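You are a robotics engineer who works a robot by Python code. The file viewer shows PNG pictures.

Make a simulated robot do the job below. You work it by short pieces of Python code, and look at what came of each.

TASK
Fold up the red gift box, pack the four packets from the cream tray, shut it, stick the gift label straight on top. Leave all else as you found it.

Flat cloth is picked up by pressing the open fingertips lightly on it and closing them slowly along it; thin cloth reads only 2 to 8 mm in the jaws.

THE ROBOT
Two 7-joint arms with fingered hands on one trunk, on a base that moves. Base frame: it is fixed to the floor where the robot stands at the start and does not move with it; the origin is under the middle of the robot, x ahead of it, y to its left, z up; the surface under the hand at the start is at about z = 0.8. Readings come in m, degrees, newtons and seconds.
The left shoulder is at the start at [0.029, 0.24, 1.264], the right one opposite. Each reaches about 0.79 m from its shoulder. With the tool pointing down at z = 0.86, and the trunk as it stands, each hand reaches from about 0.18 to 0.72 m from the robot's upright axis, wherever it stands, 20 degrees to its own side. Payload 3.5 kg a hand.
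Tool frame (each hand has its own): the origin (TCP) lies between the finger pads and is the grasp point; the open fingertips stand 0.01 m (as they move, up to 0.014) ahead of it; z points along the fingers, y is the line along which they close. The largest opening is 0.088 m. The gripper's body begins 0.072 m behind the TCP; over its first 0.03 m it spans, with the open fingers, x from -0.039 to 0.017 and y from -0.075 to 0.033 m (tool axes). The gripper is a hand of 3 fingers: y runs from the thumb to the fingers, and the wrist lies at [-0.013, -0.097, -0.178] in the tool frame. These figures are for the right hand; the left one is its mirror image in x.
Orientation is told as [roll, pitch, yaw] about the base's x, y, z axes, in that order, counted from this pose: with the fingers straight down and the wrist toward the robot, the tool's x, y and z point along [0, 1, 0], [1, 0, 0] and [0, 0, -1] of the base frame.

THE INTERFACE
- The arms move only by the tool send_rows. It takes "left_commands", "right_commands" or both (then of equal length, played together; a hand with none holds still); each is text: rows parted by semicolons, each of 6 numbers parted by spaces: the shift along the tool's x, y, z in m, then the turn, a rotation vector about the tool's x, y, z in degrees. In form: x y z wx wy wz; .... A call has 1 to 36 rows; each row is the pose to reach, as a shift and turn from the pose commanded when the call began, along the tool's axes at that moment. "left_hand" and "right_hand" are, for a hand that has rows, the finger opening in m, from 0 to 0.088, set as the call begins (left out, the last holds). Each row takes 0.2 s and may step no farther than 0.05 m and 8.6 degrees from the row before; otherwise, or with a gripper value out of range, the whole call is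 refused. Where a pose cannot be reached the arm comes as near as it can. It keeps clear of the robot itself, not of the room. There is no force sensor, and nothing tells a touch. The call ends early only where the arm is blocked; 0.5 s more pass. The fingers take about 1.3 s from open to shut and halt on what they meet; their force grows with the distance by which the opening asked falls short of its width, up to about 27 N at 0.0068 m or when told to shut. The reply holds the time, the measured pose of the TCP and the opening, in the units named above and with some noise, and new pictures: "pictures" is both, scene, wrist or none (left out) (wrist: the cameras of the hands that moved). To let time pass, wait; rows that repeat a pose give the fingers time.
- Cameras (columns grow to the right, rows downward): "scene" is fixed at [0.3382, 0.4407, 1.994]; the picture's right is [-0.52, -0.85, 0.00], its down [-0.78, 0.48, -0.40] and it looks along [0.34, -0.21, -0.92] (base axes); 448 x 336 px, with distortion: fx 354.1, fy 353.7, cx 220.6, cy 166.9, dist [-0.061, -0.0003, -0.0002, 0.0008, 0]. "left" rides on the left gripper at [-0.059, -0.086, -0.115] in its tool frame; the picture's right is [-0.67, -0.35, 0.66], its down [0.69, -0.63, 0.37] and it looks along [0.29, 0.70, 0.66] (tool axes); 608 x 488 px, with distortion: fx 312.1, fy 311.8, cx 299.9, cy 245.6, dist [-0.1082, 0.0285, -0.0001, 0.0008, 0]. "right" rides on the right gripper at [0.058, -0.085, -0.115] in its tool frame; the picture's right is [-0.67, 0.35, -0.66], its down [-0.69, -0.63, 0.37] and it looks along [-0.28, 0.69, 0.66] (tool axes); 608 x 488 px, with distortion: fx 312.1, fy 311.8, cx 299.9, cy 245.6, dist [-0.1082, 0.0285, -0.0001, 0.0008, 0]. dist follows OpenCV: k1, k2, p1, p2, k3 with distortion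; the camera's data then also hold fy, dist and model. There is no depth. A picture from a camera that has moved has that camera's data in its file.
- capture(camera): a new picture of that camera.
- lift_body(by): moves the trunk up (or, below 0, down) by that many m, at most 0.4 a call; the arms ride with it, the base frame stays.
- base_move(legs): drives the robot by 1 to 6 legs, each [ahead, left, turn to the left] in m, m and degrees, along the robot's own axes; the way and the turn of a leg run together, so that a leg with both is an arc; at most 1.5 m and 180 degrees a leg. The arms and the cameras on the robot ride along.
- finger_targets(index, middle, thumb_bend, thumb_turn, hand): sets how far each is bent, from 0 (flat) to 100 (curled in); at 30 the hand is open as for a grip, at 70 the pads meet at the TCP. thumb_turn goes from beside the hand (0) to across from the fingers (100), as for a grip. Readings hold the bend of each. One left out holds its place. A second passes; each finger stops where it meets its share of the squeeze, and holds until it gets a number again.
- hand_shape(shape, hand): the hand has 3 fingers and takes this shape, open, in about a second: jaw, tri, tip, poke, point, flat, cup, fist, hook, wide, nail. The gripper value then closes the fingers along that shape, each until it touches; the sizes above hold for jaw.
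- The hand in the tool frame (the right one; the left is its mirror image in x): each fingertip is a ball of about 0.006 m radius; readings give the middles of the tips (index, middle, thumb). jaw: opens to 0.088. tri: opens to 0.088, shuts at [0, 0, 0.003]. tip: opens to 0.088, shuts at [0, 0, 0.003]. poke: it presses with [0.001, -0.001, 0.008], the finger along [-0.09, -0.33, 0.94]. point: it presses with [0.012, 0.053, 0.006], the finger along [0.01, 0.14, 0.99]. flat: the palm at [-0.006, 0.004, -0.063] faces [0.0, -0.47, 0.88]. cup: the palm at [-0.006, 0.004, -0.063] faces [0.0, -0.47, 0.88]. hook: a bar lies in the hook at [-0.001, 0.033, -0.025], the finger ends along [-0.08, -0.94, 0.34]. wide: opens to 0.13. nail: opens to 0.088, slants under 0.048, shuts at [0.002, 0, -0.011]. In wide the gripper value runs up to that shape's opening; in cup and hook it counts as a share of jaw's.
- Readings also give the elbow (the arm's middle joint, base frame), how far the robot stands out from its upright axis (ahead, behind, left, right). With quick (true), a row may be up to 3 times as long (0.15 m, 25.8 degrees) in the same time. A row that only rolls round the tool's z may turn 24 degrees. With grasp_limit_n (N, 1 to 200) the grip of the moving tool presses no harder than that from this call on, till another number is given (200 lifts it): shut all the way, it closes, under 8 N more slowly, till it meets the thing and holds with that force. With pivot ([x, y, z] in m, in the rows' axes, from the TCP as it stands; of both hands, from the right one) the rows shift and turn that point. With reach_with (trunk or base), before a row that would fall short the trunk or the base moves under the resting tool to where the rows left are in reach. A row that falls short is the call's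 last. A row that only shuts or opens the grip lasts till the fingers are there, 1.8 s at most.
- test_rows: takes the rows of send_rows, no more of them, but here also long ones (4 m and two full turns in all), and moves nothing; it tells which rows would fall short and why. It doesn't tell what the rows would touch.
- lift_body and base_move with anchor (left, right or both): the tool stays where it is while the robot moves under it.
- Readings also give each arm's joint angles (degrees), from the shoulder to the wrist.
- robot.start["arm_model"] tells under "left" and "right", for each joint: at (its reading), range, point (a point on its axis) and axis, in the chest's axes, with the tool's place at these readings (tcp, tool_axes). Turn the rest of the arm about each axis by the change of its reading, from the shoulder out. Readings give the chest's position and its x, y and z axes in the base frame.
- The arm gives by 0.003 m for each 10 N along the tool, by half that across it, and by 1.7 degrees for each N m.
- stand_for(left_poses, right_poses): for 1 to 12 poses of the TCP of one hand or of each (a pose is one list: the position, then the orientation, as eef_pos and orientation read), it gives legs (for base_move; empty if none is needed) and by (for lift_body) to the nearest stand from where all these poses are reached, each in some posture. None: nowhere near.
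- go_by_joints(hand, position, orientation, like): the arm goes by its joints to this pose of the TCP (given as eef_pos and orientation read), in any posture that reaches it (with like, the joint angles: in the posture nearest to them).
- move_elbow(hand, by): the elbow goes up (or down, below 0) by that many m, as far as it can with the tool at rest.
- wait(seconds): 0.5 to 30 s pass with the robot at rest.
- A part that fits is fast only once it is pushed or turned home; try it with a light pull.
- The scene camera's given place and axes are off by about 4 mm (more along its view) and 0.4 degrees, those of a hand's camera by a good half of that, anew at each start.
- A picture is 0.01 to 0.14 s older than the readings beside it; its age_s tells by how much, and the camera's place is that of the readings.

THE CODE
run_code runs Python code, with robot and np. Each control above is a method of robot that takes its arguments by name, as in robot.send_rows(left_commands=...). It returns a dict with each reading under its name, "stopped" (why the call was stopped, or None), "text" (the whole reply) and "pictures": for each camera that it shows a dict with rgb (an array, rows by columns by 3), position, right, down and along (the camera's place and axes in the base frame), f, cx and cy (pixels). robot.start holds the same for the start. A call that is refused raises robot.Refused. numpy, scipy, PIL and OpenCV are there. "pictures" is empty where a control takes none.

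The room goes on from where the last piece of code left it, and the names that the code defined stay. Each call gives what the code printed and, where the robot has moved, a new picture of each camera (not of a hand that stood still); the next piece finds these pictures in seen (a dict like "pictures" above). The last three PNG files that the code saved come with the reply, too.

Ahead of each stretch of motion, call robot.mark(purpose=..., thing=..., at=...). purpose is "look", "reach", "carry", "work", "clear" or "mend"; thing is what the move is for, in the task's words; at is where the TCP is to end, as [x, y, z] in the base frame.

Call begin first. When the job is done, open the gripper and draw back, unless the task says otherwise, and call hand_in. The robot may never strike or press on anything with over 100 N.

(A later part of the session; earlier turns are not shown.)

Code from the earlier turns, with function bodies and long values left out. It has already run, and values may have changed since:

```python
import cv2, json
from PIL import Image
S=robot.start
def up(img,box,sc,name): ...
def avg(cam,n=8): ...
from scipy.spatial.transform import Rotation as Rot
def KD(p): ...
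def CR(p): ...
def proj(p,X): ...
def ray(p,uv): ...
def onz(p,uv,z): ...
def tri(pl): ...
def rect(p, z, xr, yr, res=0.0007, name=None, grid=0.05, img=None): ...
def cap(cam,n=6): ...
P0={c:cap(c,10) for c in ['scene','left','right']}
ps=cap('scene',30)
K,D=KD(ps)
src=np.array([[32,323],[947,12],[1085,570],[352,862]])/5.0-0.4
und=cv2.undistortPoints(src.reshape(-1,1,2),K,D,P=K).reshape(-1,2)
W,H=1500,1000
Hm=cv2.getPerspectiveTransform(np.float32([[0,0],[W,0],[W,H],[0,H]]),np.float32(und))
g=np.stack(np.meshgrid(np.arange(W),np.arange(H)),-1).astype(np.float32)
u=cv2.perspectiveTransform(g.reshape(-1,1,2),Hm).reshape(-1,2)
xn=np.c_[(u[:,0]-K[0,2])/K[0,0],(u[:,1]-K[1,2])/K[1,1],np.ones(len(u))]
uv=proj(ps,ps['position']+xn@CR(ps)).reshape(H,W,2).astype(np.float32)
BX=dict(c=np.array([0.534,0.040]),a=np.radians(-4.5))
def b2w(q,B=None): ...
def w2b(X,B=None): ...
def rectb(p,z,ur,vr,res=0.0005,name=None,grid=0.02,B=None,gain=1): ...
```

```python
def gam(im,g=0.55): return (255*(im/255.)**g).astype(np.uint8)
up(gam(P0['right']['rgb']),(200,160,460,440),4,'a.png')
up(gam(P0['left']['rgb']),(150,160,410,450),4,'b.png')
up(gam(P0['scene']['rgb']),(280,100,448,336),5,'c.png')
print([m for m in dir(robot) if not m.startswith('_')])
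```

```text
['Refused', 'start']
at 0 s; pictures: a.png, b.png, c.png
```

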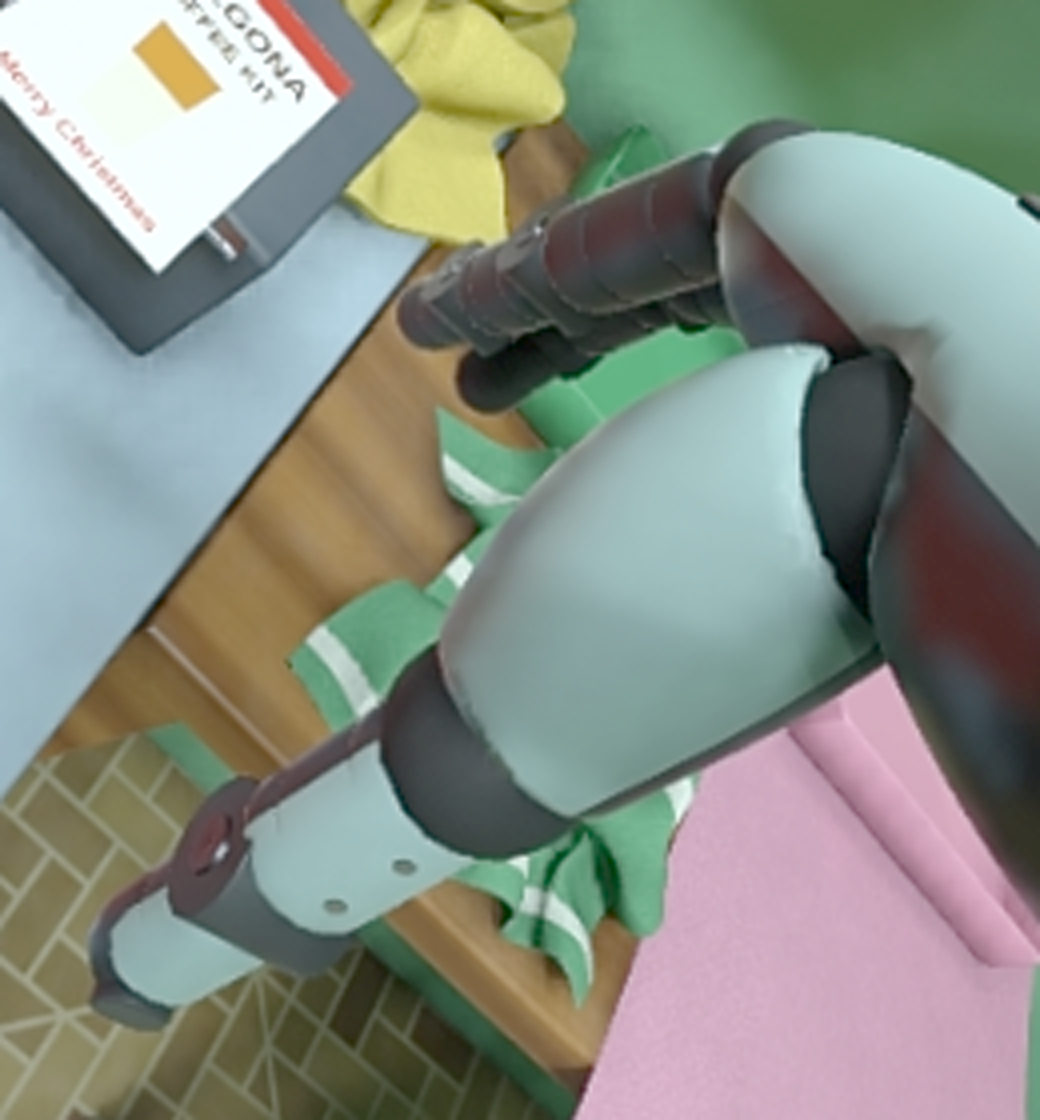

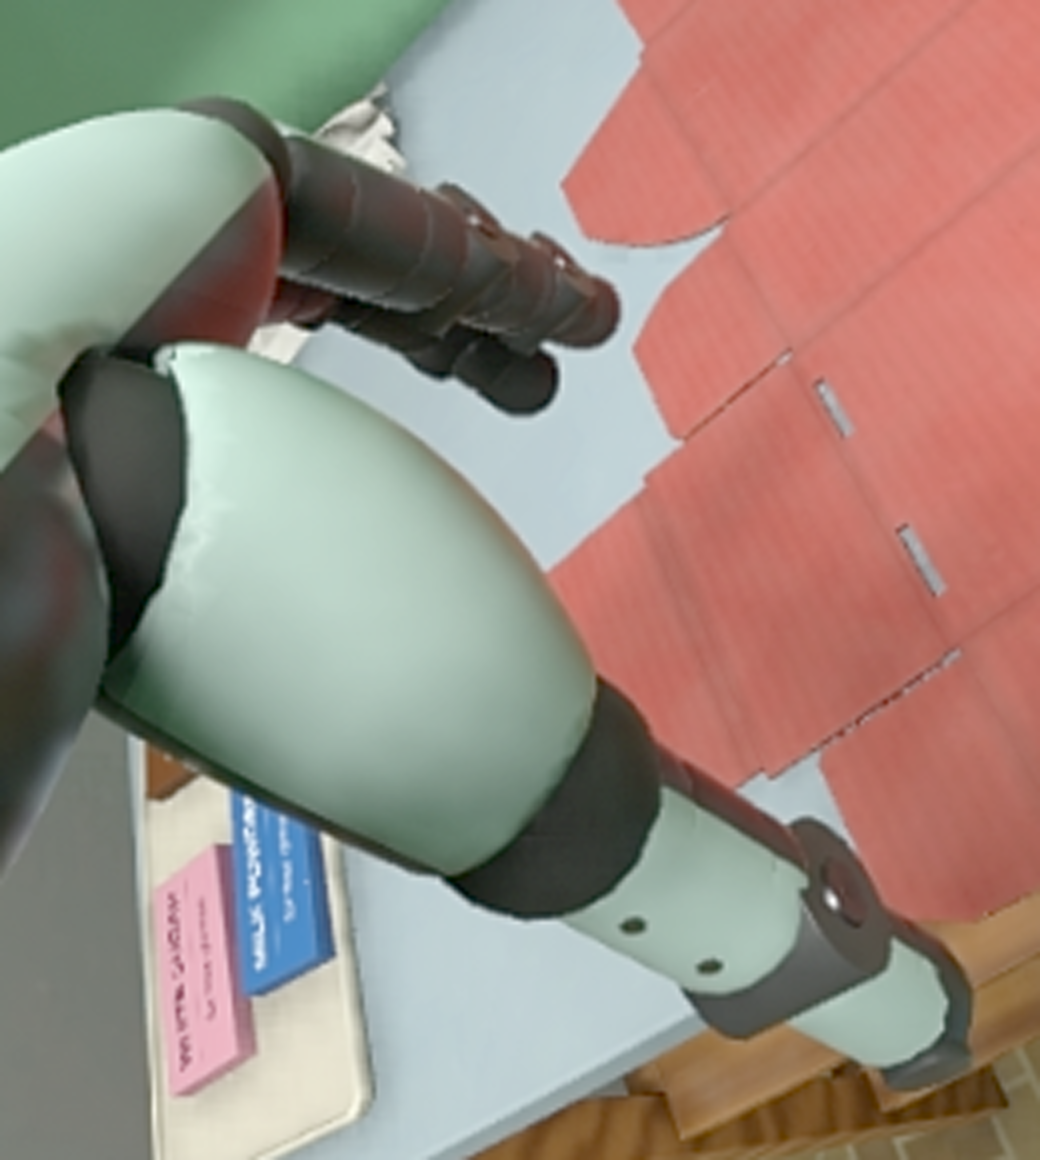

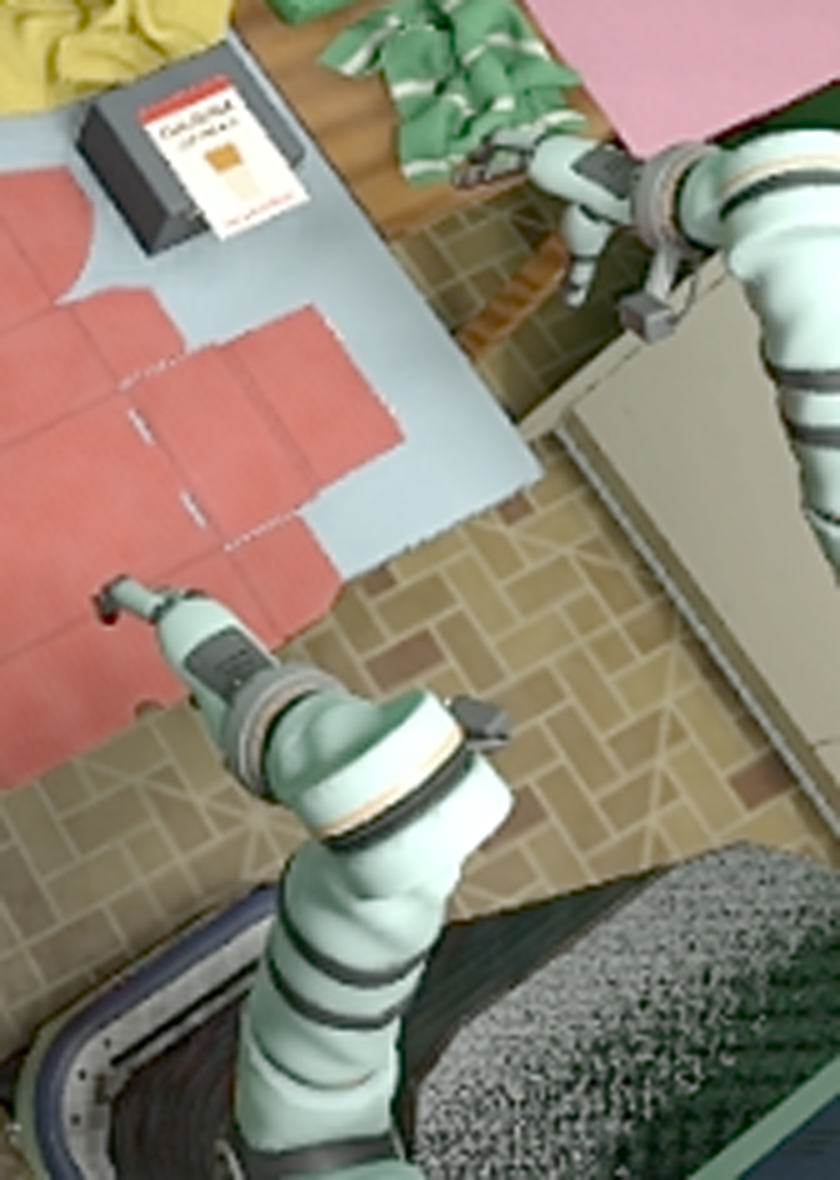

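```python
R0=np.array([[0,1,0],[1,0,0],[0,0,-1.]]).T
def Rrpy(r,p,y): return Rot.from_euler('xyz',[r,p,y],degrees=True).as_matrix()@R0
def rpy(R): return Rot.from_matrix(R@R0.T).as_euler('xyz',degrees=True)
def meas(rd,h): return np.array(rd[h+'_eef_pos'],float),Rrpy(*rd[h+'_orientation'])
LAST=S
def toolcam(p,rd,h):
    t,R=meas(rd,h); q=dict(p)
    q['position']=R.T@(p['position']-t)
    for k in ['right','down','along']: q[k]=R.T@p[k]
    return q
TC={h:toolcam(P0[h],S,h) for h in ['left','right']}
for h in TC: print(h,[TC[h][k] for k in ['position','right','down','along']])
def profile(h,p,x0,name):
    res=0.00025
    ys=np.arange(-0.10,0.10,res);zs=np.arange(-0.13,0.03,res)
    Y,Z=np.meshgrid(ys,zs)
    uv=proj(TC[h],np.stack([np.full_like(Y,x0),Y,Z],-1)).astype(np.float32)
    im=np.ascontiguousarray(cv2.remap(gam(p['rgb']),uv[...,0],uv[...,1],cv2.INTER_CUBIC))
    for y in np.arange(-0.1,0.1,0.01):
        for z in np.arange(-0.13,0.03,0.01): cv2.circle(im,(int((y+0.1)/res),int((z+0.13)/res)),1,(255,255,0),-1)
        cv2.putText(im,'%d'%round(y*1000),(int((y+0.1)/res)-10,10),cv2.FONT_HERSHEY_SIMPLEX,0.35,(255,255,0),1)
    for z in np.arange(-0.13,0.03,0.01): cv2.putText(im,'%d'%round(z*1000),(0,int((z+0.13)/res)+4),cv2.FONT_HERSHEY_SIMPLEX,0.35,(255,255,0),1)
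    Image.fromarray(im).save(name); return im
profile('right',P0['right'],0.002,'a.png');profile('left',P0['left'],-0.002,'b.png')
for h in TC: print(proj(TC[h],np.array(S[h+'_fingertips'])))
print(robot.test_rows(left_commands="0 0 0.1 0 0 0"))
```

```text
left [array([-0.0566, -0.0854, -0.1151]), array([-0.6699, -0.3476,  0.6561]), array([ 0.6852, -0.6296,  0.3662]), array([0.2858, 0.695 , 0.6599])]
right [array([ 0.0589, -0.0851, -0.1149]), array([-0.6706,  0.3491, -0.6545]), array([-0.6854, -0.6292,  0.3666]), array([-0.2838,  0.6945,  0.6612])]
[[293.0441 235.6089]
 [277.595  250.409 ]
 [365.9802 395.9452]]
[[310.22   238.0362]
 [325.0977 254.0959]
 [236.1615 404.9124]]
{'stopped': None, 'text': 'every row is in reach\nleft fingertips at the last pose, as now bent (base frame): [[0.437, 0.108, 0.954], [0.438, 0.122, 0.953], [0.338, 0.113, 0.955]]', 'every row is in reach': '', 'left fingertips at the last pose, as now bent (base frame)': [[0.437, 0.108, 0.954], [0.438, 0.122, 0.953], [0.338, 0.113, 0.955]], 'pictures': {}}
at 0 s; pictures: scene, a.png, b.png
```

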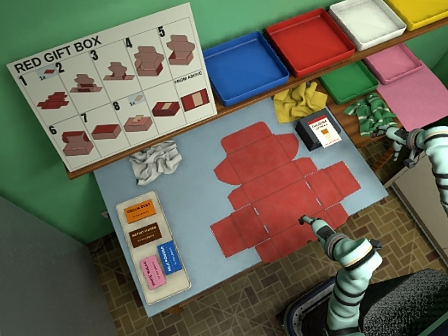

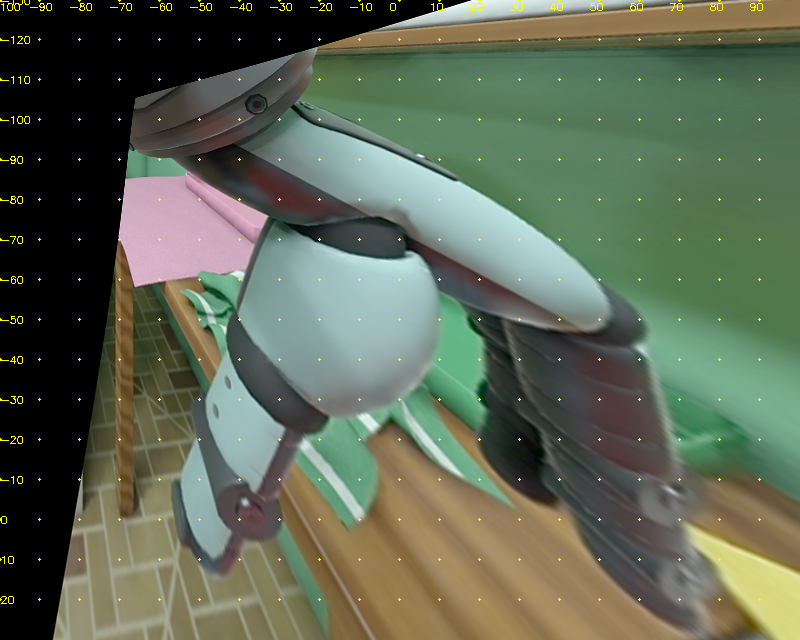

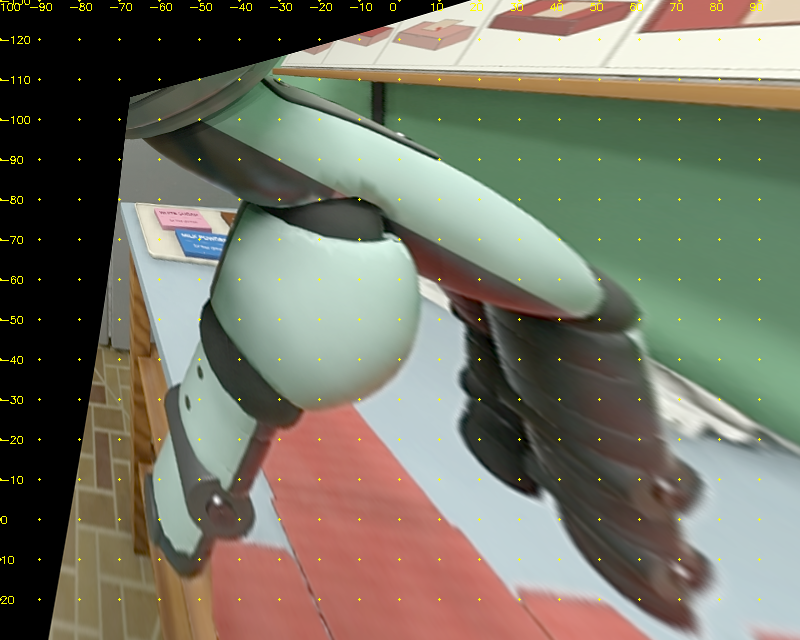

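```python
rs=[robot.wait(seconds=0.5) for i in range(4)]
for k in ['left_eef_pos','left_orientation','right_eef_pos','right_orientation','left_fingertips','right_fingertips','chest position','left_joint angles','robot x, y, heading']:
    print(k); print(np.array([np.ravel(r[k]) for r in [S]+rs]))
for h in ['left','right']:
    print(np.array([robot.capture(camera=h)['pictures'][h]['position'] for i in range(4)]))
```

```text
left_eef_pos
[[0.3894 0.112  1.055 ]
 [0.3897 0.1118 1.0546]
 [0.3891 0.1122 1.0551]
 [0.3891 0.1122 1.0551]
 [0.3891 0.1122 1.0551]]
left_orientation
[[0.  0.1 0. ]
 [0.1 0.1 0. ]
 [0.1 0.1 0. ]
 [0.1 0.1 0. ]
 [0.1 0.1 0. ]]
right_eef_pos
[[ 0.5042 -0.2684  0.9999]
 [ 0.5045 -0.2685  1.0002]
 [ 0.5044 -0.2685  1.0001]
 [ 0.5044 -0.2685  1.0002]
 [ 0.5044 -0.2685  1.0001]]
right_orientation
[[0.  0.1 0. ]
 [0.1 0.1 0. ]
 [0.1 0.1 0. ]
 [0.1 0.1 0. ]
 [0.1 0.1 0. ]]
left_fingertips
[[-0.0048  0.049   0.0028  0.0091  0.0501  0.003  -0.0002 -0.0494  0.0006]
 [-0.0048  0.049   0.0028  0.0091  0.0501  0.003  -0.0002 -0.0494  0.0006]
 [-0.0048  0.049   0.0028  0.0091  0.0501  0.003  -0.0002 -0.0494  0.0006]
 [-0.0048  0.049   0.0028  0.0091  0.0501  0.003  -0.0002 -0.0494  0.0006]
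 [-0.0048  0.049   0.0028  0.0091  0.0501  0.003  -0.0002 -0.0494  0.0006]]
right_fingertips
[[ 0.0051  0.049   0.0024 -0.0092  0.0496  0.0032  0.     -0.0514  0.0012]
 [ 0.0051  0.049   0.0024 -0.0092  0.0496  0.0032  0.     -0.0514  0.0012]
 [ 0.0051  0.049   0.0024 -0.0092  0.0496  0.0032  0.     -0.0514  0.0012]
 [ 0.0051  0.049   0.0024 -0.0092  0.0496  0.0032  0.     -0.0514  0.0012]
 [ 0.0051  0.049   0.0024 -0.0092  0.0496  0.0032  0.     -0.0514  0.0012]]
chest position
[[-0.0164 -0.0014  1.2633]
 [-0.0163 -0.0014  1.2633]
 [-0.0164 -0.0014  1.2633]
 [-0.0164 -0.0014  1.2633]
 [-0.0164 -0.0014  1.2633]]
left_joint angles
[[  22.6   -6.8  -15.7  133.2   57.3 -162.8   84.7]
 [  22.6   -6.8  -15.7  133.1   57.2 -162.7   84.8]
 [  22.5   -7.   -15.6  133.2   57.3 -163.    84.7]
 [  22.5   -7.   -15.6  133.2   57.3 -163.    84.7]
 [  22.5   -7.   -15.5  133.2   57.3 -163.    84.7]]
robot x, y, heading
[[ 0.001   0.0004 -0.2   ]
 [ 0.001   0.0004 -0.2   ]
 [ 0.001   0.0004 -0.2   ]
 [ 0.001   0.0004 -0.2   ]
 [ 0.001   0.0004 -0.2   ]]
[[0.3041 0.0556 1.1704]
 [0.3041 0.0556 1.1704]
 [0.3041 0.0556 1.1704]
 [0.3041 0.0556 1.1704]]
[[ 0.4196 -0.2097  1.1153]
 [ 0.4196 -0.2097  1.1153]
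 [ 0.4196 -0.2097  1.1153]
 [ 0.4196 -0.2097  1.1153]]
at 2 s; pictures: scene
```

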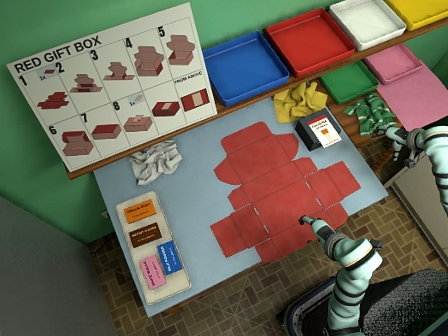

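```python
LAST=rs[-1]
sc,pl,pr=P0['scene'],P0['left'],P0['right']
def z5(x,y,o=(190,90),s=5): return ((x+0.5)/s-0.5+o[0],(y+0.5)/s-0.5+o[1])
zl=lambda x,y:z5(x,y,(270,0),3); zr=lambda x,y:z5(x,y,(0,0),3)
pts={'label FL':[(sc,z5(672,288)),(pl,zl(655,119)),(pr,zr(566,511))],
'label FR':[(sc,z5(759,252)),(pr,zr(719,684))],
'label BL':[(sc,z5(587,161)),(pl,zl(493,60)),(pr,zr(749,402))],
'label BR':[(sc,z5(676,124)),(pr,zr(866,543))],
'disp FL bottom':[(sc,z5(599,306)),(pl,zl(611,250)),(pr,zr(512,535))],
'disp FR bottom':[(pl,zl(824,62)),(pr,zr(705,746))],
'disp FL top':[(sc,z5(622,266)),(pl,zl(566,136)),(pr,zr(586,434))],
'disp BL top':[(sc,z5(545,149)),(pl,zl(437,88)),(pr,zr(745,351))],
'slot':[(sc,z5(591,476)),(pl,zl(639,476)),(pr,zr(97,499))]}
for k,v in pts.items():
    X,e=tri(v);print(k,X,w2b(X),e)
AM=S['arm_model']
def fk(h,q):
    m=AM[h];T=np.eye(4);pts=[]
    for i in range(7):
        p=np.array(m['point'][i]);a=np.array(m['axis'][i]);a=a/np.linalg.norm(a)
        pts.append(T[:3,:3]@p+T[:3,3])
        R=Rot.from_rotvec(a*np.radians(q[i]-m['at'][i])).as_matrix()
        A=np.eye(4);A[:3,:3]=R;A[:3,3]=p-R@p;T=T@A
    return T[:3,:3]@np.array(m['tcp'])+T[:3,3],T[:3,:3]@np.array(m['tool_axes']).T,np.array(pts)
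from scipy.optimize import least_squares
def ik(h,t,R,q0=None,chest=None,w=0.02):
    cp,cR=chest or (np.array(LAST['chest position']),np.array(LAST['chest axes']).T)
    tt=cR.T@(t-cp);RR=cR.T@R
    rg=np.array(AM[h]['range']);q0=np.clip(np.array(LAST[h+'_joint angles'] if q0 is None else q0,float),rg[:,0]+1,rg[:,1]-1)
    def f(q):
        a,b,_=fk(h,q)
        return np.r_[(a-tt)*1000,Rot.from_matrix(b@RR.T).as_rotvec()*200,(q-q0)*w]
    s=least_squares(f,q0,bounds=(rg[:,0],rg[:,1]))
    return s.x,np.linalg.norm(s.fun[:6]),fk(h,s.x)[2]@cR.T+cp
for z in (1.25,1.0): print(onz(sc,[(365,325),(400,280),(440,270)],z))
print(onz(sc,[(335,277),(290,305),(283,335)],0.25))
def Rh(yaw,pitch=0,roll=0,B=None):
    # box-relative yaw; pitch about the hand's own side axis (negative = fingers swing forward)
    return Rrpy(roll,pitch,yaw+np.degrees((B or BX)['a']))
B1=dict(c=b2w([-0.098,0,0])[:2],a=BX['a'])
for yaw in (-90,-75,-60):
    R=Rh(yaw,-13);t=b2w([0.18,0.095,0.83],B1)-R@np.array([0,0.089,-0.016])
    Rr=Rh(45);tr=b2w([-0.056,0,0.81],B1)
    print(yaw,t,robot.stand_for(left_poses=[list(t)+list(rpy(R))],right_poses=[list(tr)+list(rpy(Rr))])['text'])
    R=Rh(-yaw,-13);t=b2w([0.18,-0.095,0.83],B1)-R@np.array([0,0.089,-0.016])
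    print(-yaw,t,robot.stand_for(right_poses=[list(t)+list(rpy(R))])['text'])
```

```text
label FL [ 0.6326 -0.1711  0.8747] [ 0.1148 -0.2027  0.8747] [np.float64(0.6), np.float64(2.3), np.float64(0.4)]
label FR [ 0.6248 -0.2436  0.8738] [ 0.1128 -0.2756  0.8738] [np.float64(0.5), np.float64(2.0)]
label BL [ 0.7469 -0.1817  0.8755] [ 0.2296 -0.2043  0.8755] [np.float64(0.7), np.float64(2.7), np.float64(1.5)]
label BR [ 0.7392 -0.2555  0.8752] [ 0.2277 -0.2785  0.8752] [np.float64(0.2), np.float64(0.6)]
disp FL bottom [ 0.6683 -0.154   0.8022] [ 0.1491 -0.1828  0.8022] [np.float64(0.6), np.float64(2.1), np.float64(0.4)]
disp FR bottom [ 0.6489 -0.2658  0.8121] [ 0.1385 -0.2959  0.8121] [np.float64(1.2), np.float64(1.3)]
disp FL top [ 0.6664 -0.1538  0.8732] [ 0.1472 -0.1828  0.8732] [np.float64(1.0), np.float64(2.9), np.float64(0.5)]
disp BL top [ 0.7729 -0.1634  0.8723] [ 0.2541 -0.184   0.8723] [np.float64(0.7), np.float64(2.4), np.float64(0.9)]
slot [ 0.5631 -0.0674  0.7997] [ 0.0374 -0.1048  0.7997] [np.float64(0.7), np.float64(2.6), np.float64(2.0)]
[[0.1821 0.2054 1.25  ]
 [0.2096 0.0883 1.25  ]
 [0.1784 0.0018 1.25  ]]
[[ 0.1296  0.1263  1.    ]
 [ 0.1663 -0.0301  1.    ]
 [ 0.1247 -0.1457  1.    ]]
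[[ 0.2169 -0.1257  0.25  ]
 [ 0.2275  0.1316  0.25  ]
 [ 0.1386  0.233   0.25  ]]
-90 [0.6297 0.2111 0.7944] legs: [[0.0, 0.0, -15.0]]
by: -0.3
90 [ 0.6018 -0.144   0.7944] legs: []
by: -0.3
-75 [0.6081 0.21   0.7944] legs: []
by: -0.3
75 [ 0.5805 -0.1395  0.7944] legs: []
by: -0.2
-60 [0.5874 0.2033 0.7944] legs: []
by: -0.2
60 [ 0.5612 -0.1296  0.7944] legs: []
by: -0.2
at 2 s; pictures: scene
```

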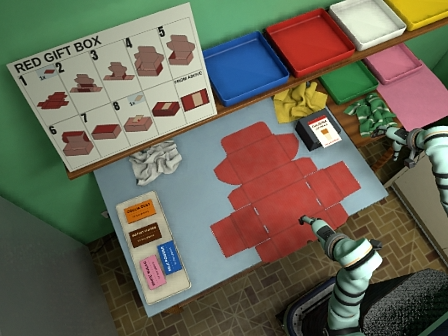

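```python
import inspect
ZT=0.802
def hinge(p,a,deg):
    R=Rot.from_rotvec(np.array(a,float)*np.radians(deg)).as_matrix();A=np.eye(4);A[:3,:3]=R;p=np.array(p,float)/1000;A[:3,3]=p-R@p;return A
def boxT(A):
    g=lambda k:A.get(k,0);T={}
    T['base']=hinge([-23,0,0],[0,-1,0],g('tilt'))
    T['front']=T['base']@hinge([-67.5,0,0],[0,1,0],g('front'))
    T['back']=T['base']@hinge([67.5,0,0],[0,-1,0],g('back'))
    T['lid']=T['back']@hinge([146,0,0],[0,-1,0],g('lid'))
    T['tuck']=T['lid']@hinge([274,0,0],[0,-1,0],g('tuck'))
    for s,n in((1,'L'),(-1,'R')):
        T['ef'+n]=T['front']@hinge([0,s*110.5,0],[s,0,0],g('ef'+n))
        T['eb'+n]=T['back']@hinge([0,s*110.5,0],[s,0,0],g('eb'+n))
        T['flap'+n]=T['lid']@hinge([0,s*102,0],[s,0,0],g('flap'+n))
        T['out'+n]=T['base']@hinge([0,s*112.5,0],[s,0,0],g('out'+n))
        T['sp'+n]=T['out'+n]@hinge([0,s*192,0],[s,0,0],g('sp'+n))
        T['in'+n]=T['sp'+n]@hinge([0,s*198,0],[s,0,0],g('in'+n))
    return T
POLY={'base':[(-67.5,-112.5),(67.5,-112.5),(67.5,112.5),(-67.5,112.5)],
'front':[(-146,-110.5),(-67.5,-110.5),(-67.5,110.5),(-146,110.5)],
'back':[(146,-110.5),(67.5,-110.5),(67.5,110.5),(146,110.5)],
'lid':[(146,-102),(274,-102),(274,102),(146,102)],
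'tuck':[(274,-97),(325,-97),(340,-91),(347,-77),(347,77),(340,91),(325,97),(274,97)]}
for s,n in((1,'L'),(-1,'R')):
    ear=[(70.5,110.5),(70.5,169),(75,173),(127,173),(141,146),(143.5,110.5)]
    POLY['eb'+n]=[(u,s*v) for u,v in ear];POLY['ef'+n]=[(-u,s*v) for u,v in ear]
    POLY['flap'+n]=[(u,s*v) for u,v in[(147,102),(151,118),(161,136),(180,156),(202,171),(245,171),(267,102)]]
    POLY['out'+n]=[(u,s*v) for u,v in[(-68,112.5),(68,112.5),(68,192),(-68,192)]]
    POLY['sp'+n]=[(u,s*v) for u,v in[(-64,192),(64,192),(64,198),(-64,198)]]
    POLY['in'+n]=[(u,s*v) for u,v in[(-64,198),(64,198),(60.5,275),(-60.5,275)]]
def bpt(A,k,uv,B=None,w=0):
    uv=np.atleast_2d(np.array(uv,float));T=boxT(A)[k]
    q=np.c_[uv/1000,np.full(len(uv),w/1000)]@T[:3,:3].T+T[:3,3];q[:,2]+=ZT
    return b2w(q,B)
def overlay(p,A,B=None,sc=2,name=None,box=None,keys=None,g=0.8,extra=None):
    im=np.ascontiguousarray(cv2.resize(gam(p['rgb'],g),None,fx=sc,fy=sc,interpolation=cv2.INTER_CUBIC))
    for k in (POLY if keys is None else keys):
        X=bpt(A,k,POLY[k],B)
        for a,b in zip(X,np.roll(X,-1,0)):
            uv=proj(p,a+np.linspace(0,1,12)[:,None]*(b-a));uv=uv[(uv>-3000).all(1)]
            if len(uv)>1: cv2.polylines(im,[np.int32(((uv+0.5)*sc-0.5)*8)],False,(255,255,0),1,cv2.LINE_AA,3)
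    if extra is not None:
        for uv in proj(p,np.atleast_2d(extra)): cv2.circle(im,tuple(np.int32((uv+0.5)*sc)),3,(0,255,255),-1)
    if box: im=im[box[1]*sc:box[3]*sc,box[0]*sc:box[2]*sc]
    if name: Image.fromarray(im).save(name)
    return im
CMD={h:meas(LAST,h) for h in('left','right')}
def rowtxt(h,poses):
    t0,Rc=CMD[h]
    return '; '.join(' '.join('%.5f'%x for x in np.r_[Rc.T@(t-t0),Rot.from_matrix(Rc.T@R).as_rotvec(degrees=True)]) for t,R in poses)
def test(h,poses,shift=(0,0,0)):
    return robot.test_rows(**{h+'_commands':rowtxt(h,[(t-np.array(shift),R) for t,R in poses])})['text'].split('\n')[:-1]
FT=np.array([0,0.089,-0.016])
def at(q,R,off=(0,0,0),B=None):
    return (b2w([q[0]/1000,q[1]/1000,ZT+q[2]/1000],B)-R@np.array(off,float),R)
B1=dict(c=b2w([-0.100,0,0])[:2],a=BX['a'])
keys={'R lid':('right',at((175,-95,30),Rh(82,-13),FT,B1)),
'R lid up':('right',at((40,-95,105),Rh(82,-13),FT,B1)),
'R front':('right',at((-125,-60,-15),Rh(60,-13),FT,B1)),
'R side':('right',at((-50,-255,-15),Rh(60,-13),FT,B1)),
'R over':('right',at((0,-100,160),Rh(80,-13),FT,B1)),
'R pinch':('right',at((0,-110,35),Rh(90,0),B=B1)),
'L hold':('left',at((-56,20,8),Rh(-45,0),B=B1)),
'L hold0':('left',at((-56,20,8),Rh(-45,0))),
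'L ear':('left',at((80,160,40),Rh(-82,-13),FT,B1)),
'L pinch':('left',at((0,110,35),Rh(-90,0),B=B1))}
for sh in[(0,0,0),(0.07,0.04,0)]:
    print(sh)
    for k,(h,(t,R)) in keys.items():
        q,e,pts=ik(h,t-np.array(sh),R);print(k,np.round(q),round(e,1),pts[3].round(2),test(h,[(t,R)],sh))
overlay(P0['left'],{},name='a.png');overlay(P0['right'],{},name='b.png');
```

```text
(0, 0, 0)
R lid [ 57.   7.  49.  11.  45. -77. -87.] 22.6 [ 0.29 -0.25  1.11] ['right hand would fall short: row 1 (row 1: the arm is stretched; short by 0.024 m and 8.0 degrees; the last pose is in reach with the trunk moved by -0.1 m; with reach_with the robot looks for a place from which the rows are in reach)']
R lid up [  21.    2.   10.   85.   86. -112.  -38.] 0.0 [ 0.15 -0.25  0.99] ['every row is in reach']
R front [ -9.  28. -41. 105.  44. -35. -18.] 0.0 [-0.02 -0.37  0.99] ['every row is in reach']
R side [ -6.   0.  26.  91.  84. -97. -61.] 0.0 [ 0.   -0.26  0.96] ['every row is in reach']
R over [  14.    5.    5.  105.   93. -119.  -20.] 0.0 [ 0.12 -0.26  0.98] ['every row is in reach']
R pinch [  22.    1.   -9.   82.   73. -105.  -34.] 0.0 [ 0.15 -0.23  0.99] ['every row is in reach']
L hold [  7.  14. -27. 101.  48. -75.   1.] 0.0 [0.08 0.3  0.97] ['every row is in reach']
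L hold0 [ 23.   7. -19.  78.  51. -72.  -9.] 0.0 [0.16 0.26 0.99] ['every row is in reach']
L ear [  51.   22.   31.   11.   74. -101.  -89.] 12.5 [0.28 0.33 1.11] ['left hand would fall short: row 1 (row 1: the arm is stretched; short by 0.014 m and 4.0 degrees; the last pose is in reach with the trunk moved by -0.1 m; with reach_with the robot looks for a place from which the rows are in reach)']
L pinch [  27.    2.   10.   75.   81. -126.  -46.] 0.0 [0.18 0.24 1.  ] ['every row is in reach']
(0.07, 0.04, 0)
R lid [ 37.   8.  20.  43.  78. -97. -69.] 0.1 [ 0.23 -0.27  1.04] ['every row is in reach']
R lid up [   8.    4.   11.  101.   94. -120.  -33.] 0.0 [ 0.08 -0.26  0.97] ['every row is in reach']
R front [-14.  42. -50. 112.  28. -22.  -5.] 0.0 [-0.04 -0.43  1.03] ["right hand would fall short: row 1 (row 1: the arm would meet the robot's body; short by 0.012 m and 2.0 degrees; the last pose is in reach with the trunk moved by -0.1 m; with reach_with the robot looks for a place from which the rows are in reach)"]
R side [ -12.   -2.   36.   95.   92. -109.  -64.] 0.0 [-0.03 -0.25  0.97] ['every row is in reach']
R over [   2.    9.    7.  118.  102. -123.  -18.] 0.0 [ 0.05 -0.29  0.97] ['every row is in reach']
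R pinch [   9.    7.  -11.  100.   79. -111.  -30.] 0.0 [ 0.09 -0.27  0.97] ['every row is in reach']
L hold [  6.  21. -44. 111.  37. -72.  20.] 0.0 [0.06 0.33 0.98] ['every row is in reach']
L hold0 [ 16.  10. -32.  92.  45. -72.   6.] 0.0 [0.12 0.27 0.98] ['every row is in reach']
L ear [  29.    8.   29.   57.   87. -124.  -62.] 0.0 [0.19 0.28 1.01] ['every row is in reach']
L pinch [  13.   -4.    3.   94.   81. -130.  -37.] 0.0 [0.11 0.22 0.97] ['every row is in reach']
at 2 s; pictures: scene, a.png, b.png
```

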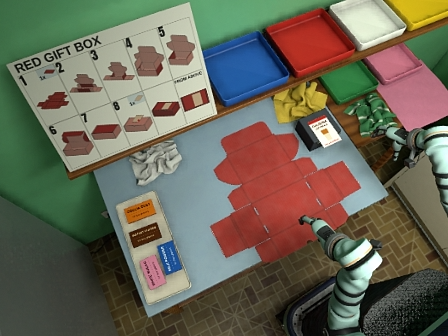

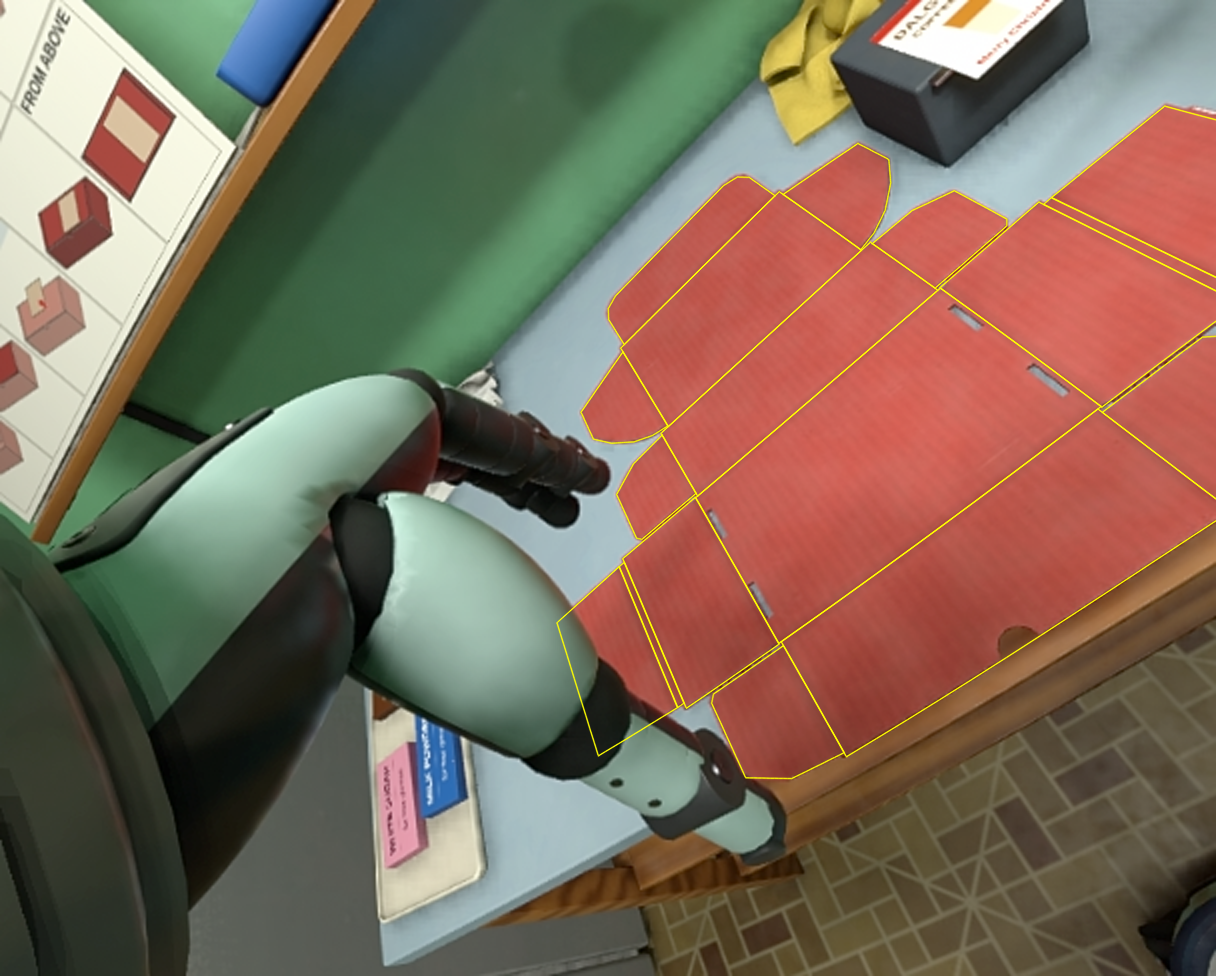

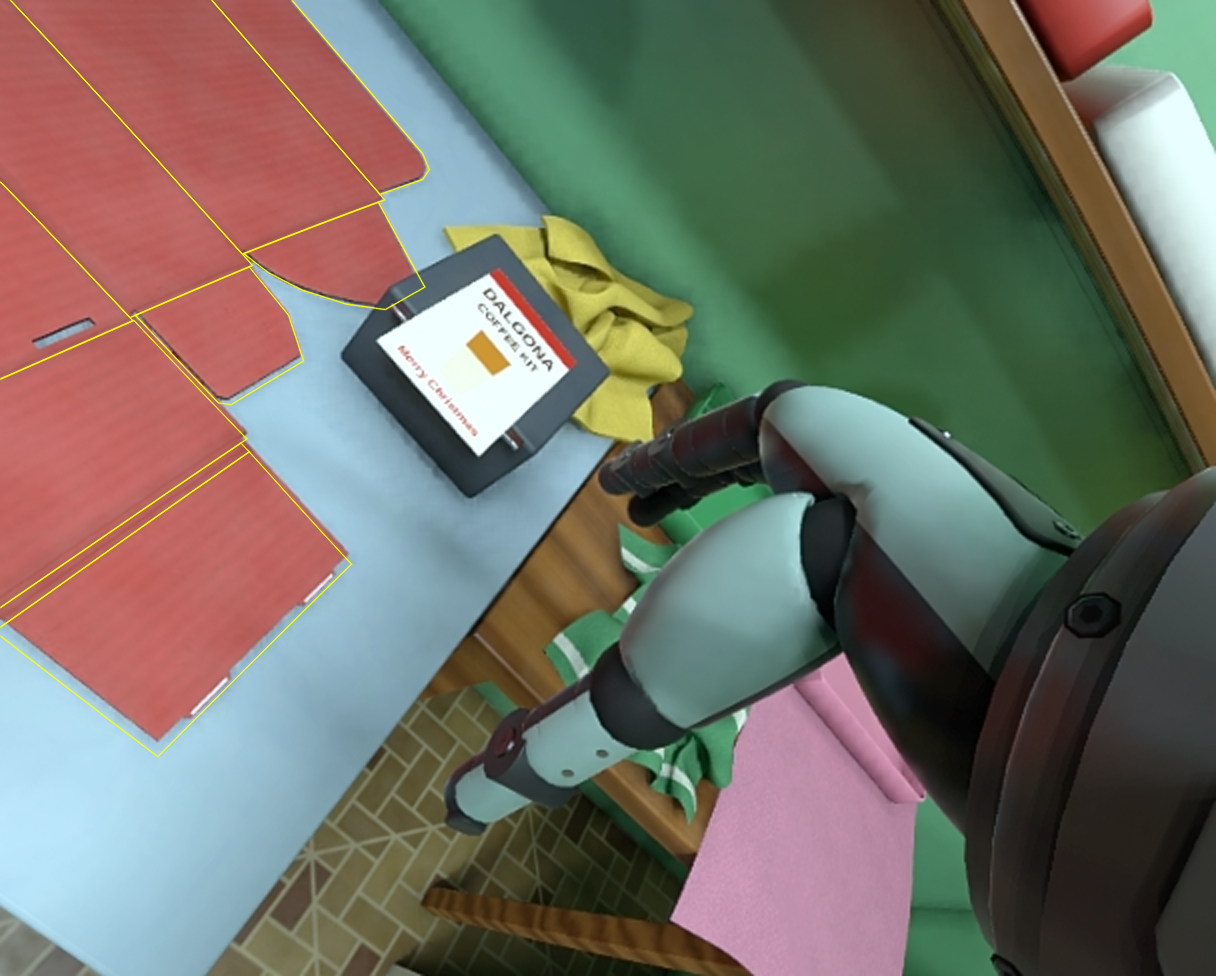

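```python
keys['R front']=('right',at((-120,-70,-15),Rh(70,-13),FT,B1))
keys['R front2']=('right',at((-110,-70,40),Rh(70,-13),FT,B1))
keys['R ear']=('right',at((-85,-150,40),Rh(80,-13),FT,B1))
keys['L side']=('left',at((-50,255,-15),Rh(-60,-13),FT,B1))
keys['L over']=('left',at((0,100,160),Rh(-80,-13),FT,B1))
keys['L ear2']=('left',at((-85,150,40),Rh(-80,-13),FT,B1))
keys['R hold']=('right',at((12,-40,8),Rh(45,0),B=B1))
for sh in[(0.04,0.02,0),(0.05,0.03,0),(0,0,-0.1),(0.03,0.03,-0.05)]:
    print(sh)
    for k,(h,(t,R)) in keys.items():
        q,e,pts=ik(h,t-np.array(sh),R);print('  ',k,np.round(q),round(e,1),pts[3].round(2),test(h,[(t,R)],sh)[0][:100])
```

```text
(0.04, 0.02, 0)
   R lid [ 50.  10.  22.  20.  74. -85. -80.] 0.2 [ 0.28 -0.26  1.09] every row is in reach
   R lid up [  13.    3.   10.   95.   90. -117.  -35.] 0.0 [ 0.11 -0.26  0.97] every row is in reach
   R front [-23.   5. -11. 105.  71. -72. -58.] 0.0 [-0.09 -0.26  0.98] every row is in reach
   R side [ -10.   -1.   31.   94.   88. -103.  -62.] 0.0 [-0.02 -0.25  0.96] every row is in reach
   R over [   7.    7.    5.  113.   98. -121.  -18.] 0.0 [ 0.08 -0.28  0.97] every row is in reach
   R pinch [  14.    4.  -11.   93.   76. -109.  -31.] 0.0 [ 0.12 -0.25  0.97] every row is in reach
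   L hold [  5.  18. -36. 107.  43. -73.  10.] 0.0 [0.06 0.31 0.97] every row is in reach
   L hold0 [ 18.   9. -26.  87.  48. -73.  -1.] 0.0 [0.14 0.27 0.98] every row is in reach
   L ear [  37.   15.   27.   41.   86. -116.  -71.] 0.1 [0.23 0.31 1.05] every row is in reach
   L pinch [  19.   -2.    7.   86.   82. -130.  -40.] 0.0 [0.14 0.23 0.98] every row is in reach
   R front2 [-22.  10. -13. 116.  71. -77. -44.] 0.0 [-0.08 -0.28  0.98] every row is in reach
   R ear [ -11.    0.   13.  107.   92. -115.  -49.] 0.0 [-0.02 -0.25  0.96] every row is in reach
   L side [   9.    7.   46.   72.   90. -122.  -66.] 0.0 [0.08 0.29 0.97] every row is in reach
   L over [  20.    0.   26.   99.  124. -164.   -6.] 0.0 [0.14 0.25 0.98] every row is in reach
   L ear2 [  11.   -6.   43.   92.  110. -164.  -36.] 0.0 [0.09 0.22 0.97] every row is in reach
   R hold [ 13.   7. -33.  94.  34. -73.  17.] 0.0 [ 0.11 -0.26  0.97] every row is in reach
(0.05, 0.03, 0)
   R lid [ 44.   9.  21.  31.  76. -91. -75.] 0.1 [ 0.26 -0.27  1.06] every row is in reach
   R lid up [  12.    3.   11.   97.   92. -119.  -34.] 0.0 [ 0.1  -0.26  0.97] every row is in reach
   R front [-25.   4.  -8. 106.  73. -74. -60.] 0.0 [-0.1  -0.25  0.98] every row is in reach
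   R side [ -10.   -1.   33.   94.   89. -106.  -63.] 0.0 [-0.02 -0.25  0.96] every row is in reach
   R over [   5.    8.    6.  115.  100. -122.  -18.] 0.0 [ 0.07 -0.29  0.97] every row is in reach
   R pinch [  12.    5.  -11.   96.   77. -110.  -31.] 0.0 [ 0.11 -0.26  0.97] every row is in reach
   L hold [  6.  19. -39. 108.  41. -72.  14.] 0.0 [0.06 0.32 0.97] every row is in reach
   L hold0 [ 18.   9. -28.  88.  47. -72.   2.] 0.0 [0.13 0.27 0.98] every row is in reach
   L ear [  34.   12.   28.   48.   86. -119.  -67.] 0.1 [0.21 0.3  1.03] every row is in reach
   L pinch [  17.   -3.    6.   89.   81. -130.  -39.] 0.0 [0.13 0.22 0.98] every row is in reach
   R front2 [-24.   9. -11. 117.  73. -79. -46.] 0.0 [-0.09 -0.28  0.98] every row is in reach
   R ear [ -12.    0.   15.  107.   94. -117.  -49.] 0.0 [-0.03 -0.25  0.96] every row is in reach
   L side [   7.    5.   46.   76.   90. -123.  -65.] 0.0 [0.07 0.28 0.97] every row is in reach
   L over [  18.   -1.   25.  102.  123. -164.   -4.] 0.0 [0.13 0.24 0.98] every row is in reach
   L ear2 [   9.   -8.   42.   95.  110. -164.  -36.] 0.0 [0.08 0.21 0.97] every row is in reach
   R hold [ 11.   8. -33.  97.  34. -73.  17.] 0.0 [ 0.1  -0.26  0.97] every row is in reach
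(0, 0, -0.1)
   R lid [ 52.   8.  20.  37.  77. -98. -58.] 0.1 [ 0.28 -0.25  1.1 ] every row is in reach
   R lid up [  25.    7.    7.   99.   99. -125.  -14.] 0.0 [ 0.17 -0.27  1.  ] every row is in reach
   R front [-15.  12. -17. 121.  69. -81. -29.] 0.0 [-0.04 -0.3   0.97] every row is in reach
   R side [  -8.    3.   25.  111.   92. -111.  -37.] 0.0 [-0.01 -0.27  0.96] every row is in reach
   R over [  23.   15.    2.  114.  107. -125.    3.] 0.0 [ 0.16 -0.31  1.  ] every row is in reach
   R pinch [  27.    3.   -8.   96.   87. -125.  -11.] 0.0 [ 0.18 -0.24  1.  ] every row is in reach
   L hold [  10.    8.  -20.  116.   57. -103.   13.] 0.0 [0.09 0.27 0.97] every row is in reach
   L hold0 [ 26.   5. -13.  94.  57. -96.   5.] 0.0 [0.17 0.25 1.  ] every row is in reach
   L ear [  46.   17.   33.   46.   92. -134.  -52.] 0.1 [0.26 0.31 1.08] every row is in reach
   L pinch [  32.   -2.   16.   90.  109. -164.   -8.] 0.0 [0.2  0.22 1.01] every row is in reach
   R front2 [-10.  13. -15. 129.  72. -92. -16.] 0.0 [-0.02 -0.3   0.97] every row is in reach
   R ear [  -2.    8.    8.  119.  100. -122.  -23.] 0.0 [ 0.02 -0.29  0.96] every row is in reach
   L side [  24.    4.   62.   84.  107. -164.  -30.] 0.0 [0.15 0.28 0.99] every row is in reach
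   L over [  30.   15.   20.   97.  140. -164.   12.] 0.0 [0.2  0.31 1.02] every row is in reach
   L ear2 [  12.   11.   29.   98.  135. -164.  -10.] 0.0 [0.1  0.3  0.98] every row is in reach
   R hold [ 24.   2. -27.  98.  43. -94.  25.] 0.0 [ 0.16 -0.23  0.99] every row is in reach
(0.03, 0.03, -0.05)
   R lid [ 45.   9.  21.  39.  78. -98. -64.] 0.1 [ 0.26 -0.27  1.07] every row is in reach
   R lid up [  17.    6.   10.   99.   98. -124.  -23.] 0.0 [ 0.13 -0.27  0.98] every row is in reach
   R front [-23.   8. -10. 115.  73. -80. -46.] 0.0 [-0.08 -0.27  0.98] every row is in reach
   R side [  -9.    0.   32.  103.   93. -112.  -50.] 0.0 [-0.02 -0.26  0.96] every row is in reach
   R over [  12.   13.    6.  116.  106. -125.   -7.] 0.0 [ 0.11 -0.31  0.98] every row is in reach
   R pinch [  18.    5.   -8.   99.   84. -120.  -20.] 0.0 [ 0.13 -0.26  0.98] every row is in reach
   L hold [  8.  14. -32. 113.  47. -86.  15.] 0.0 [0.08 0.3  0.97] every row is in reach
   L hold0 [ 21.   7. -23.  92.  50. -84.   5.] 0.0 [0.15 0.25 0.99] every row is in reach
   L ear [  37.   11.   31.   53.   89. -129.  -56.] 0.1 [0.23 0.29 1.04] every row is in reach
   L pinch [  23.   -6.   12.   92.   89. -146.  -26.] 0.0 [0.16 0.2  0.99] every row is in reach
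   R front2 [-20.  10. -10. 125.  74. -87. -33.] 0.0 [-0.07 -0.29  0.98] every row is in reach
   R ear [  -9.    4.   14.  114.  100. -122.  -36.] 0.0 [-0.01 -0.27  0.96] every row is in reach
   L side [  12.    3.   50.   84.   95. -137.  -50.] 0.0 [0.09 0.27 0.97] every row is in reach
   L over [  23.    5.   21.  103.  131. -164.    6.] 0.0 [0.16 0.27 0.99] every row is in reach
   L ear2 [   8.   -1.   32.  100.  123. -164.  -20.] 0.0 [0.08 0.25 0.97] every row is in reach
   R hold [ 15.   7. -29. 101.  40. -85.  20.] 0.0 [ 0.12 -0.26  0.98] every row is in reach
at 2 s; pictures: scene
```

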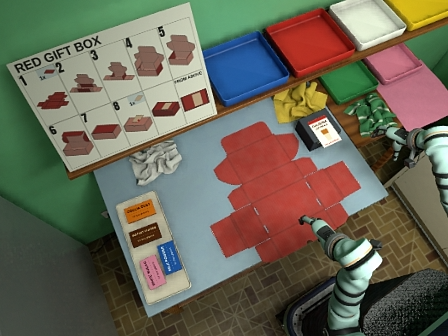

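```python
from scipy.interpolate import PchipInterpolator, CubicSpline
from scipy.spatial.transform import Slerp
def dense(poses,n=400):
    ts=np.array([p[0] for p in poses]);Rs=Rot.from_matrix([p[1] for p in poses])
    d=np.sqrt(np.linalg.norm(np.diff(ts,axis=0),axis=1)**2+(0.3*(Rs[1:]*Rs[:-1].inv()).magnitude())**2)+1e-6
    s=np.r_[0,np.cumsum(d)];ss=np.linspace(0,s[-1],n)
    mid=Rs[len(poses)//2]
    rv=(mid.inv()*Rs).as_rotvec()
    return PchipInterpolator(s,ts)(ss),mid*Rot.from_rotvec(PchipInterpolator(s,rv)(ss))
def path(h,via,step=0.035,rstep=7.5,n=None,end=None,start=None):
    # even steps along a smooth curve through via; 'end' = step length at the end (slows down)
    ts,Rs=dense([start or CMD[h]]+list(via))
    dl=np.linalg.norm(np.diff(ts,axis=0),axis=1);dr=np.degrees((Rs[1:]*Rs[:-1].inv()).magnitude())
    st=np.full(len(dl),step)
    if end:
        rem=np.cumsum(dl[::-1])[::-1];st=np.minimum(step,end+0.45*rem)
    c=np.r_[0,np.cumsum(np.maximum(dl/st,dr/rstep)+1e-9)]
    N=max(int(np.ceil(c[-1])),1,n or 0)
    idx=np.interp(np.linspace(0,c[-1],N+1)[1:],c,np.arange(len(c)))
    sl=Slerp(np.arange(len(c)),Rs)
    return [(np.array([np.interp(i,np.arange(len(c)),ts[:,k]) for k in range(3)]),sl(min(i,len(c)-1)).as_matrix()) for i in idx]
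LOG=[]
def show(r,hs=('left','right')):
    if r['stopped']: print('STOPPED',r['stopped'])
    for h in hs:
        t,R=meas(r,h);tc,Rc=CMD[h]
        print(h,'pos',t,'box',(w2b(t)-[0,0,ZT]).round(4)*1000,'rpy',r[h+'_orientation'],'err mm',((t-tc)*1000).round(1),'deg',Rot.from_matrix(R@Rc.T).as_rotvec(degrees=True).round(1),'gap',r[h+'_finger_gap'],'bend',r[h+'_bend'])
        print('   tips',(np.array(r[h+'_fingertips'])*1000).round(1).tolist(),'q',r[h+'_joint angles'])
def sync(*hs):
    for h in hs: CMD[h]=meas(LAST,h)
def run(left=None,right=None,lh=None,rh=None,quiet=False,**kw):
    global LAST
    P={h:list(p) for h,p in(('left',left),('right',right)) if p}
    N=max(len(p) for p in P.values())
    for h in P: P[h]+= [P[h][-1]]*(N-len(P[h]))
    k=int(np.ceil(N/36));cuts=np.linspace(0,N,k+1).round().astype(int)
    for a,b in zip(cuts[:-1],cuts[1:]):
        args=dict(kw)
        for h in P: args[h+'_commands']=rowtxt(h,P[h][a:b])
        if a==0:
            if lh is not None: args['left_hand']=lh
            if rh is not None: args['right_hand']=rh
        r=robot.send_rows(**args);LAST=r;LOG.append(r)
        for h in P: CMD[h]=P[h][b-1]
        if r['stopped']:
            print(r['text']);show(r,P);sync(*P);return r
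    extra=[k for k in r if k not in S]
    if extra: print({k:r[k] for k in extra})
    if not quiet: show(r,P)
    return r
def do(fn,**kw):
    global LAST
    r=getattr(robot,fn)(**kw);LAST=r;LOG.append(r)
    if r['stopped']: print('STOPPED',r['stopped'])
    return r
def mark(p,th,t): robot.mark(purpose=p,thing=th,at=[round(float(x),3) for x in t])
def tips(h,r=None):
    r=r or LAST;t,R=meas(r,h);return np.array(r[h+'_fingertips'])@R.T+t
def inbox(X,B=None): return ((w2b(X,B)-[0,0,ZT])*1000).round(1)
RL=Rh(-45,0)
tgt=at((-54,0,9),RL)
mark('reach','red gift box',tgt[0])
r=do('base_move',legs=[[0.06,0.03,0]]);print(r['robot x, y, heading'],r['chest position']);sync('left','right')
p=path('left',[at((-54,0,45),RL)],end=0.015)
print(len(p),test('left',p))
run(left=p,lh=0.002);
```

```text
[0.0596, 0.029, 0.0] [0.0457, 0.0312, 1.2633]
8 ['every row is in reach']
{"left joints allow a turn about the tool's z of": [250.0, -60.0]}
left pos [0.4754 0.0434 0.8482] box [-58.7  -1.2  46.2] rpy [0.1, 0.1, -49.3] err mm [-4.8 -0.8  1.2] deg [ 0.1 -0.   0.2] gap 0.0131 bend [66.0, 65.0, 62.0, 100.0]
   tips [[-5.0, 8.4, 4.0], [8.9, 10.3, 3.0], [0.5, -16.2, 3.3]] q [28.5, 22.2, -46.8, 97.6, 50.1, -71.3, 26.2]
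at 6 s; pictures: scene, right, left
```

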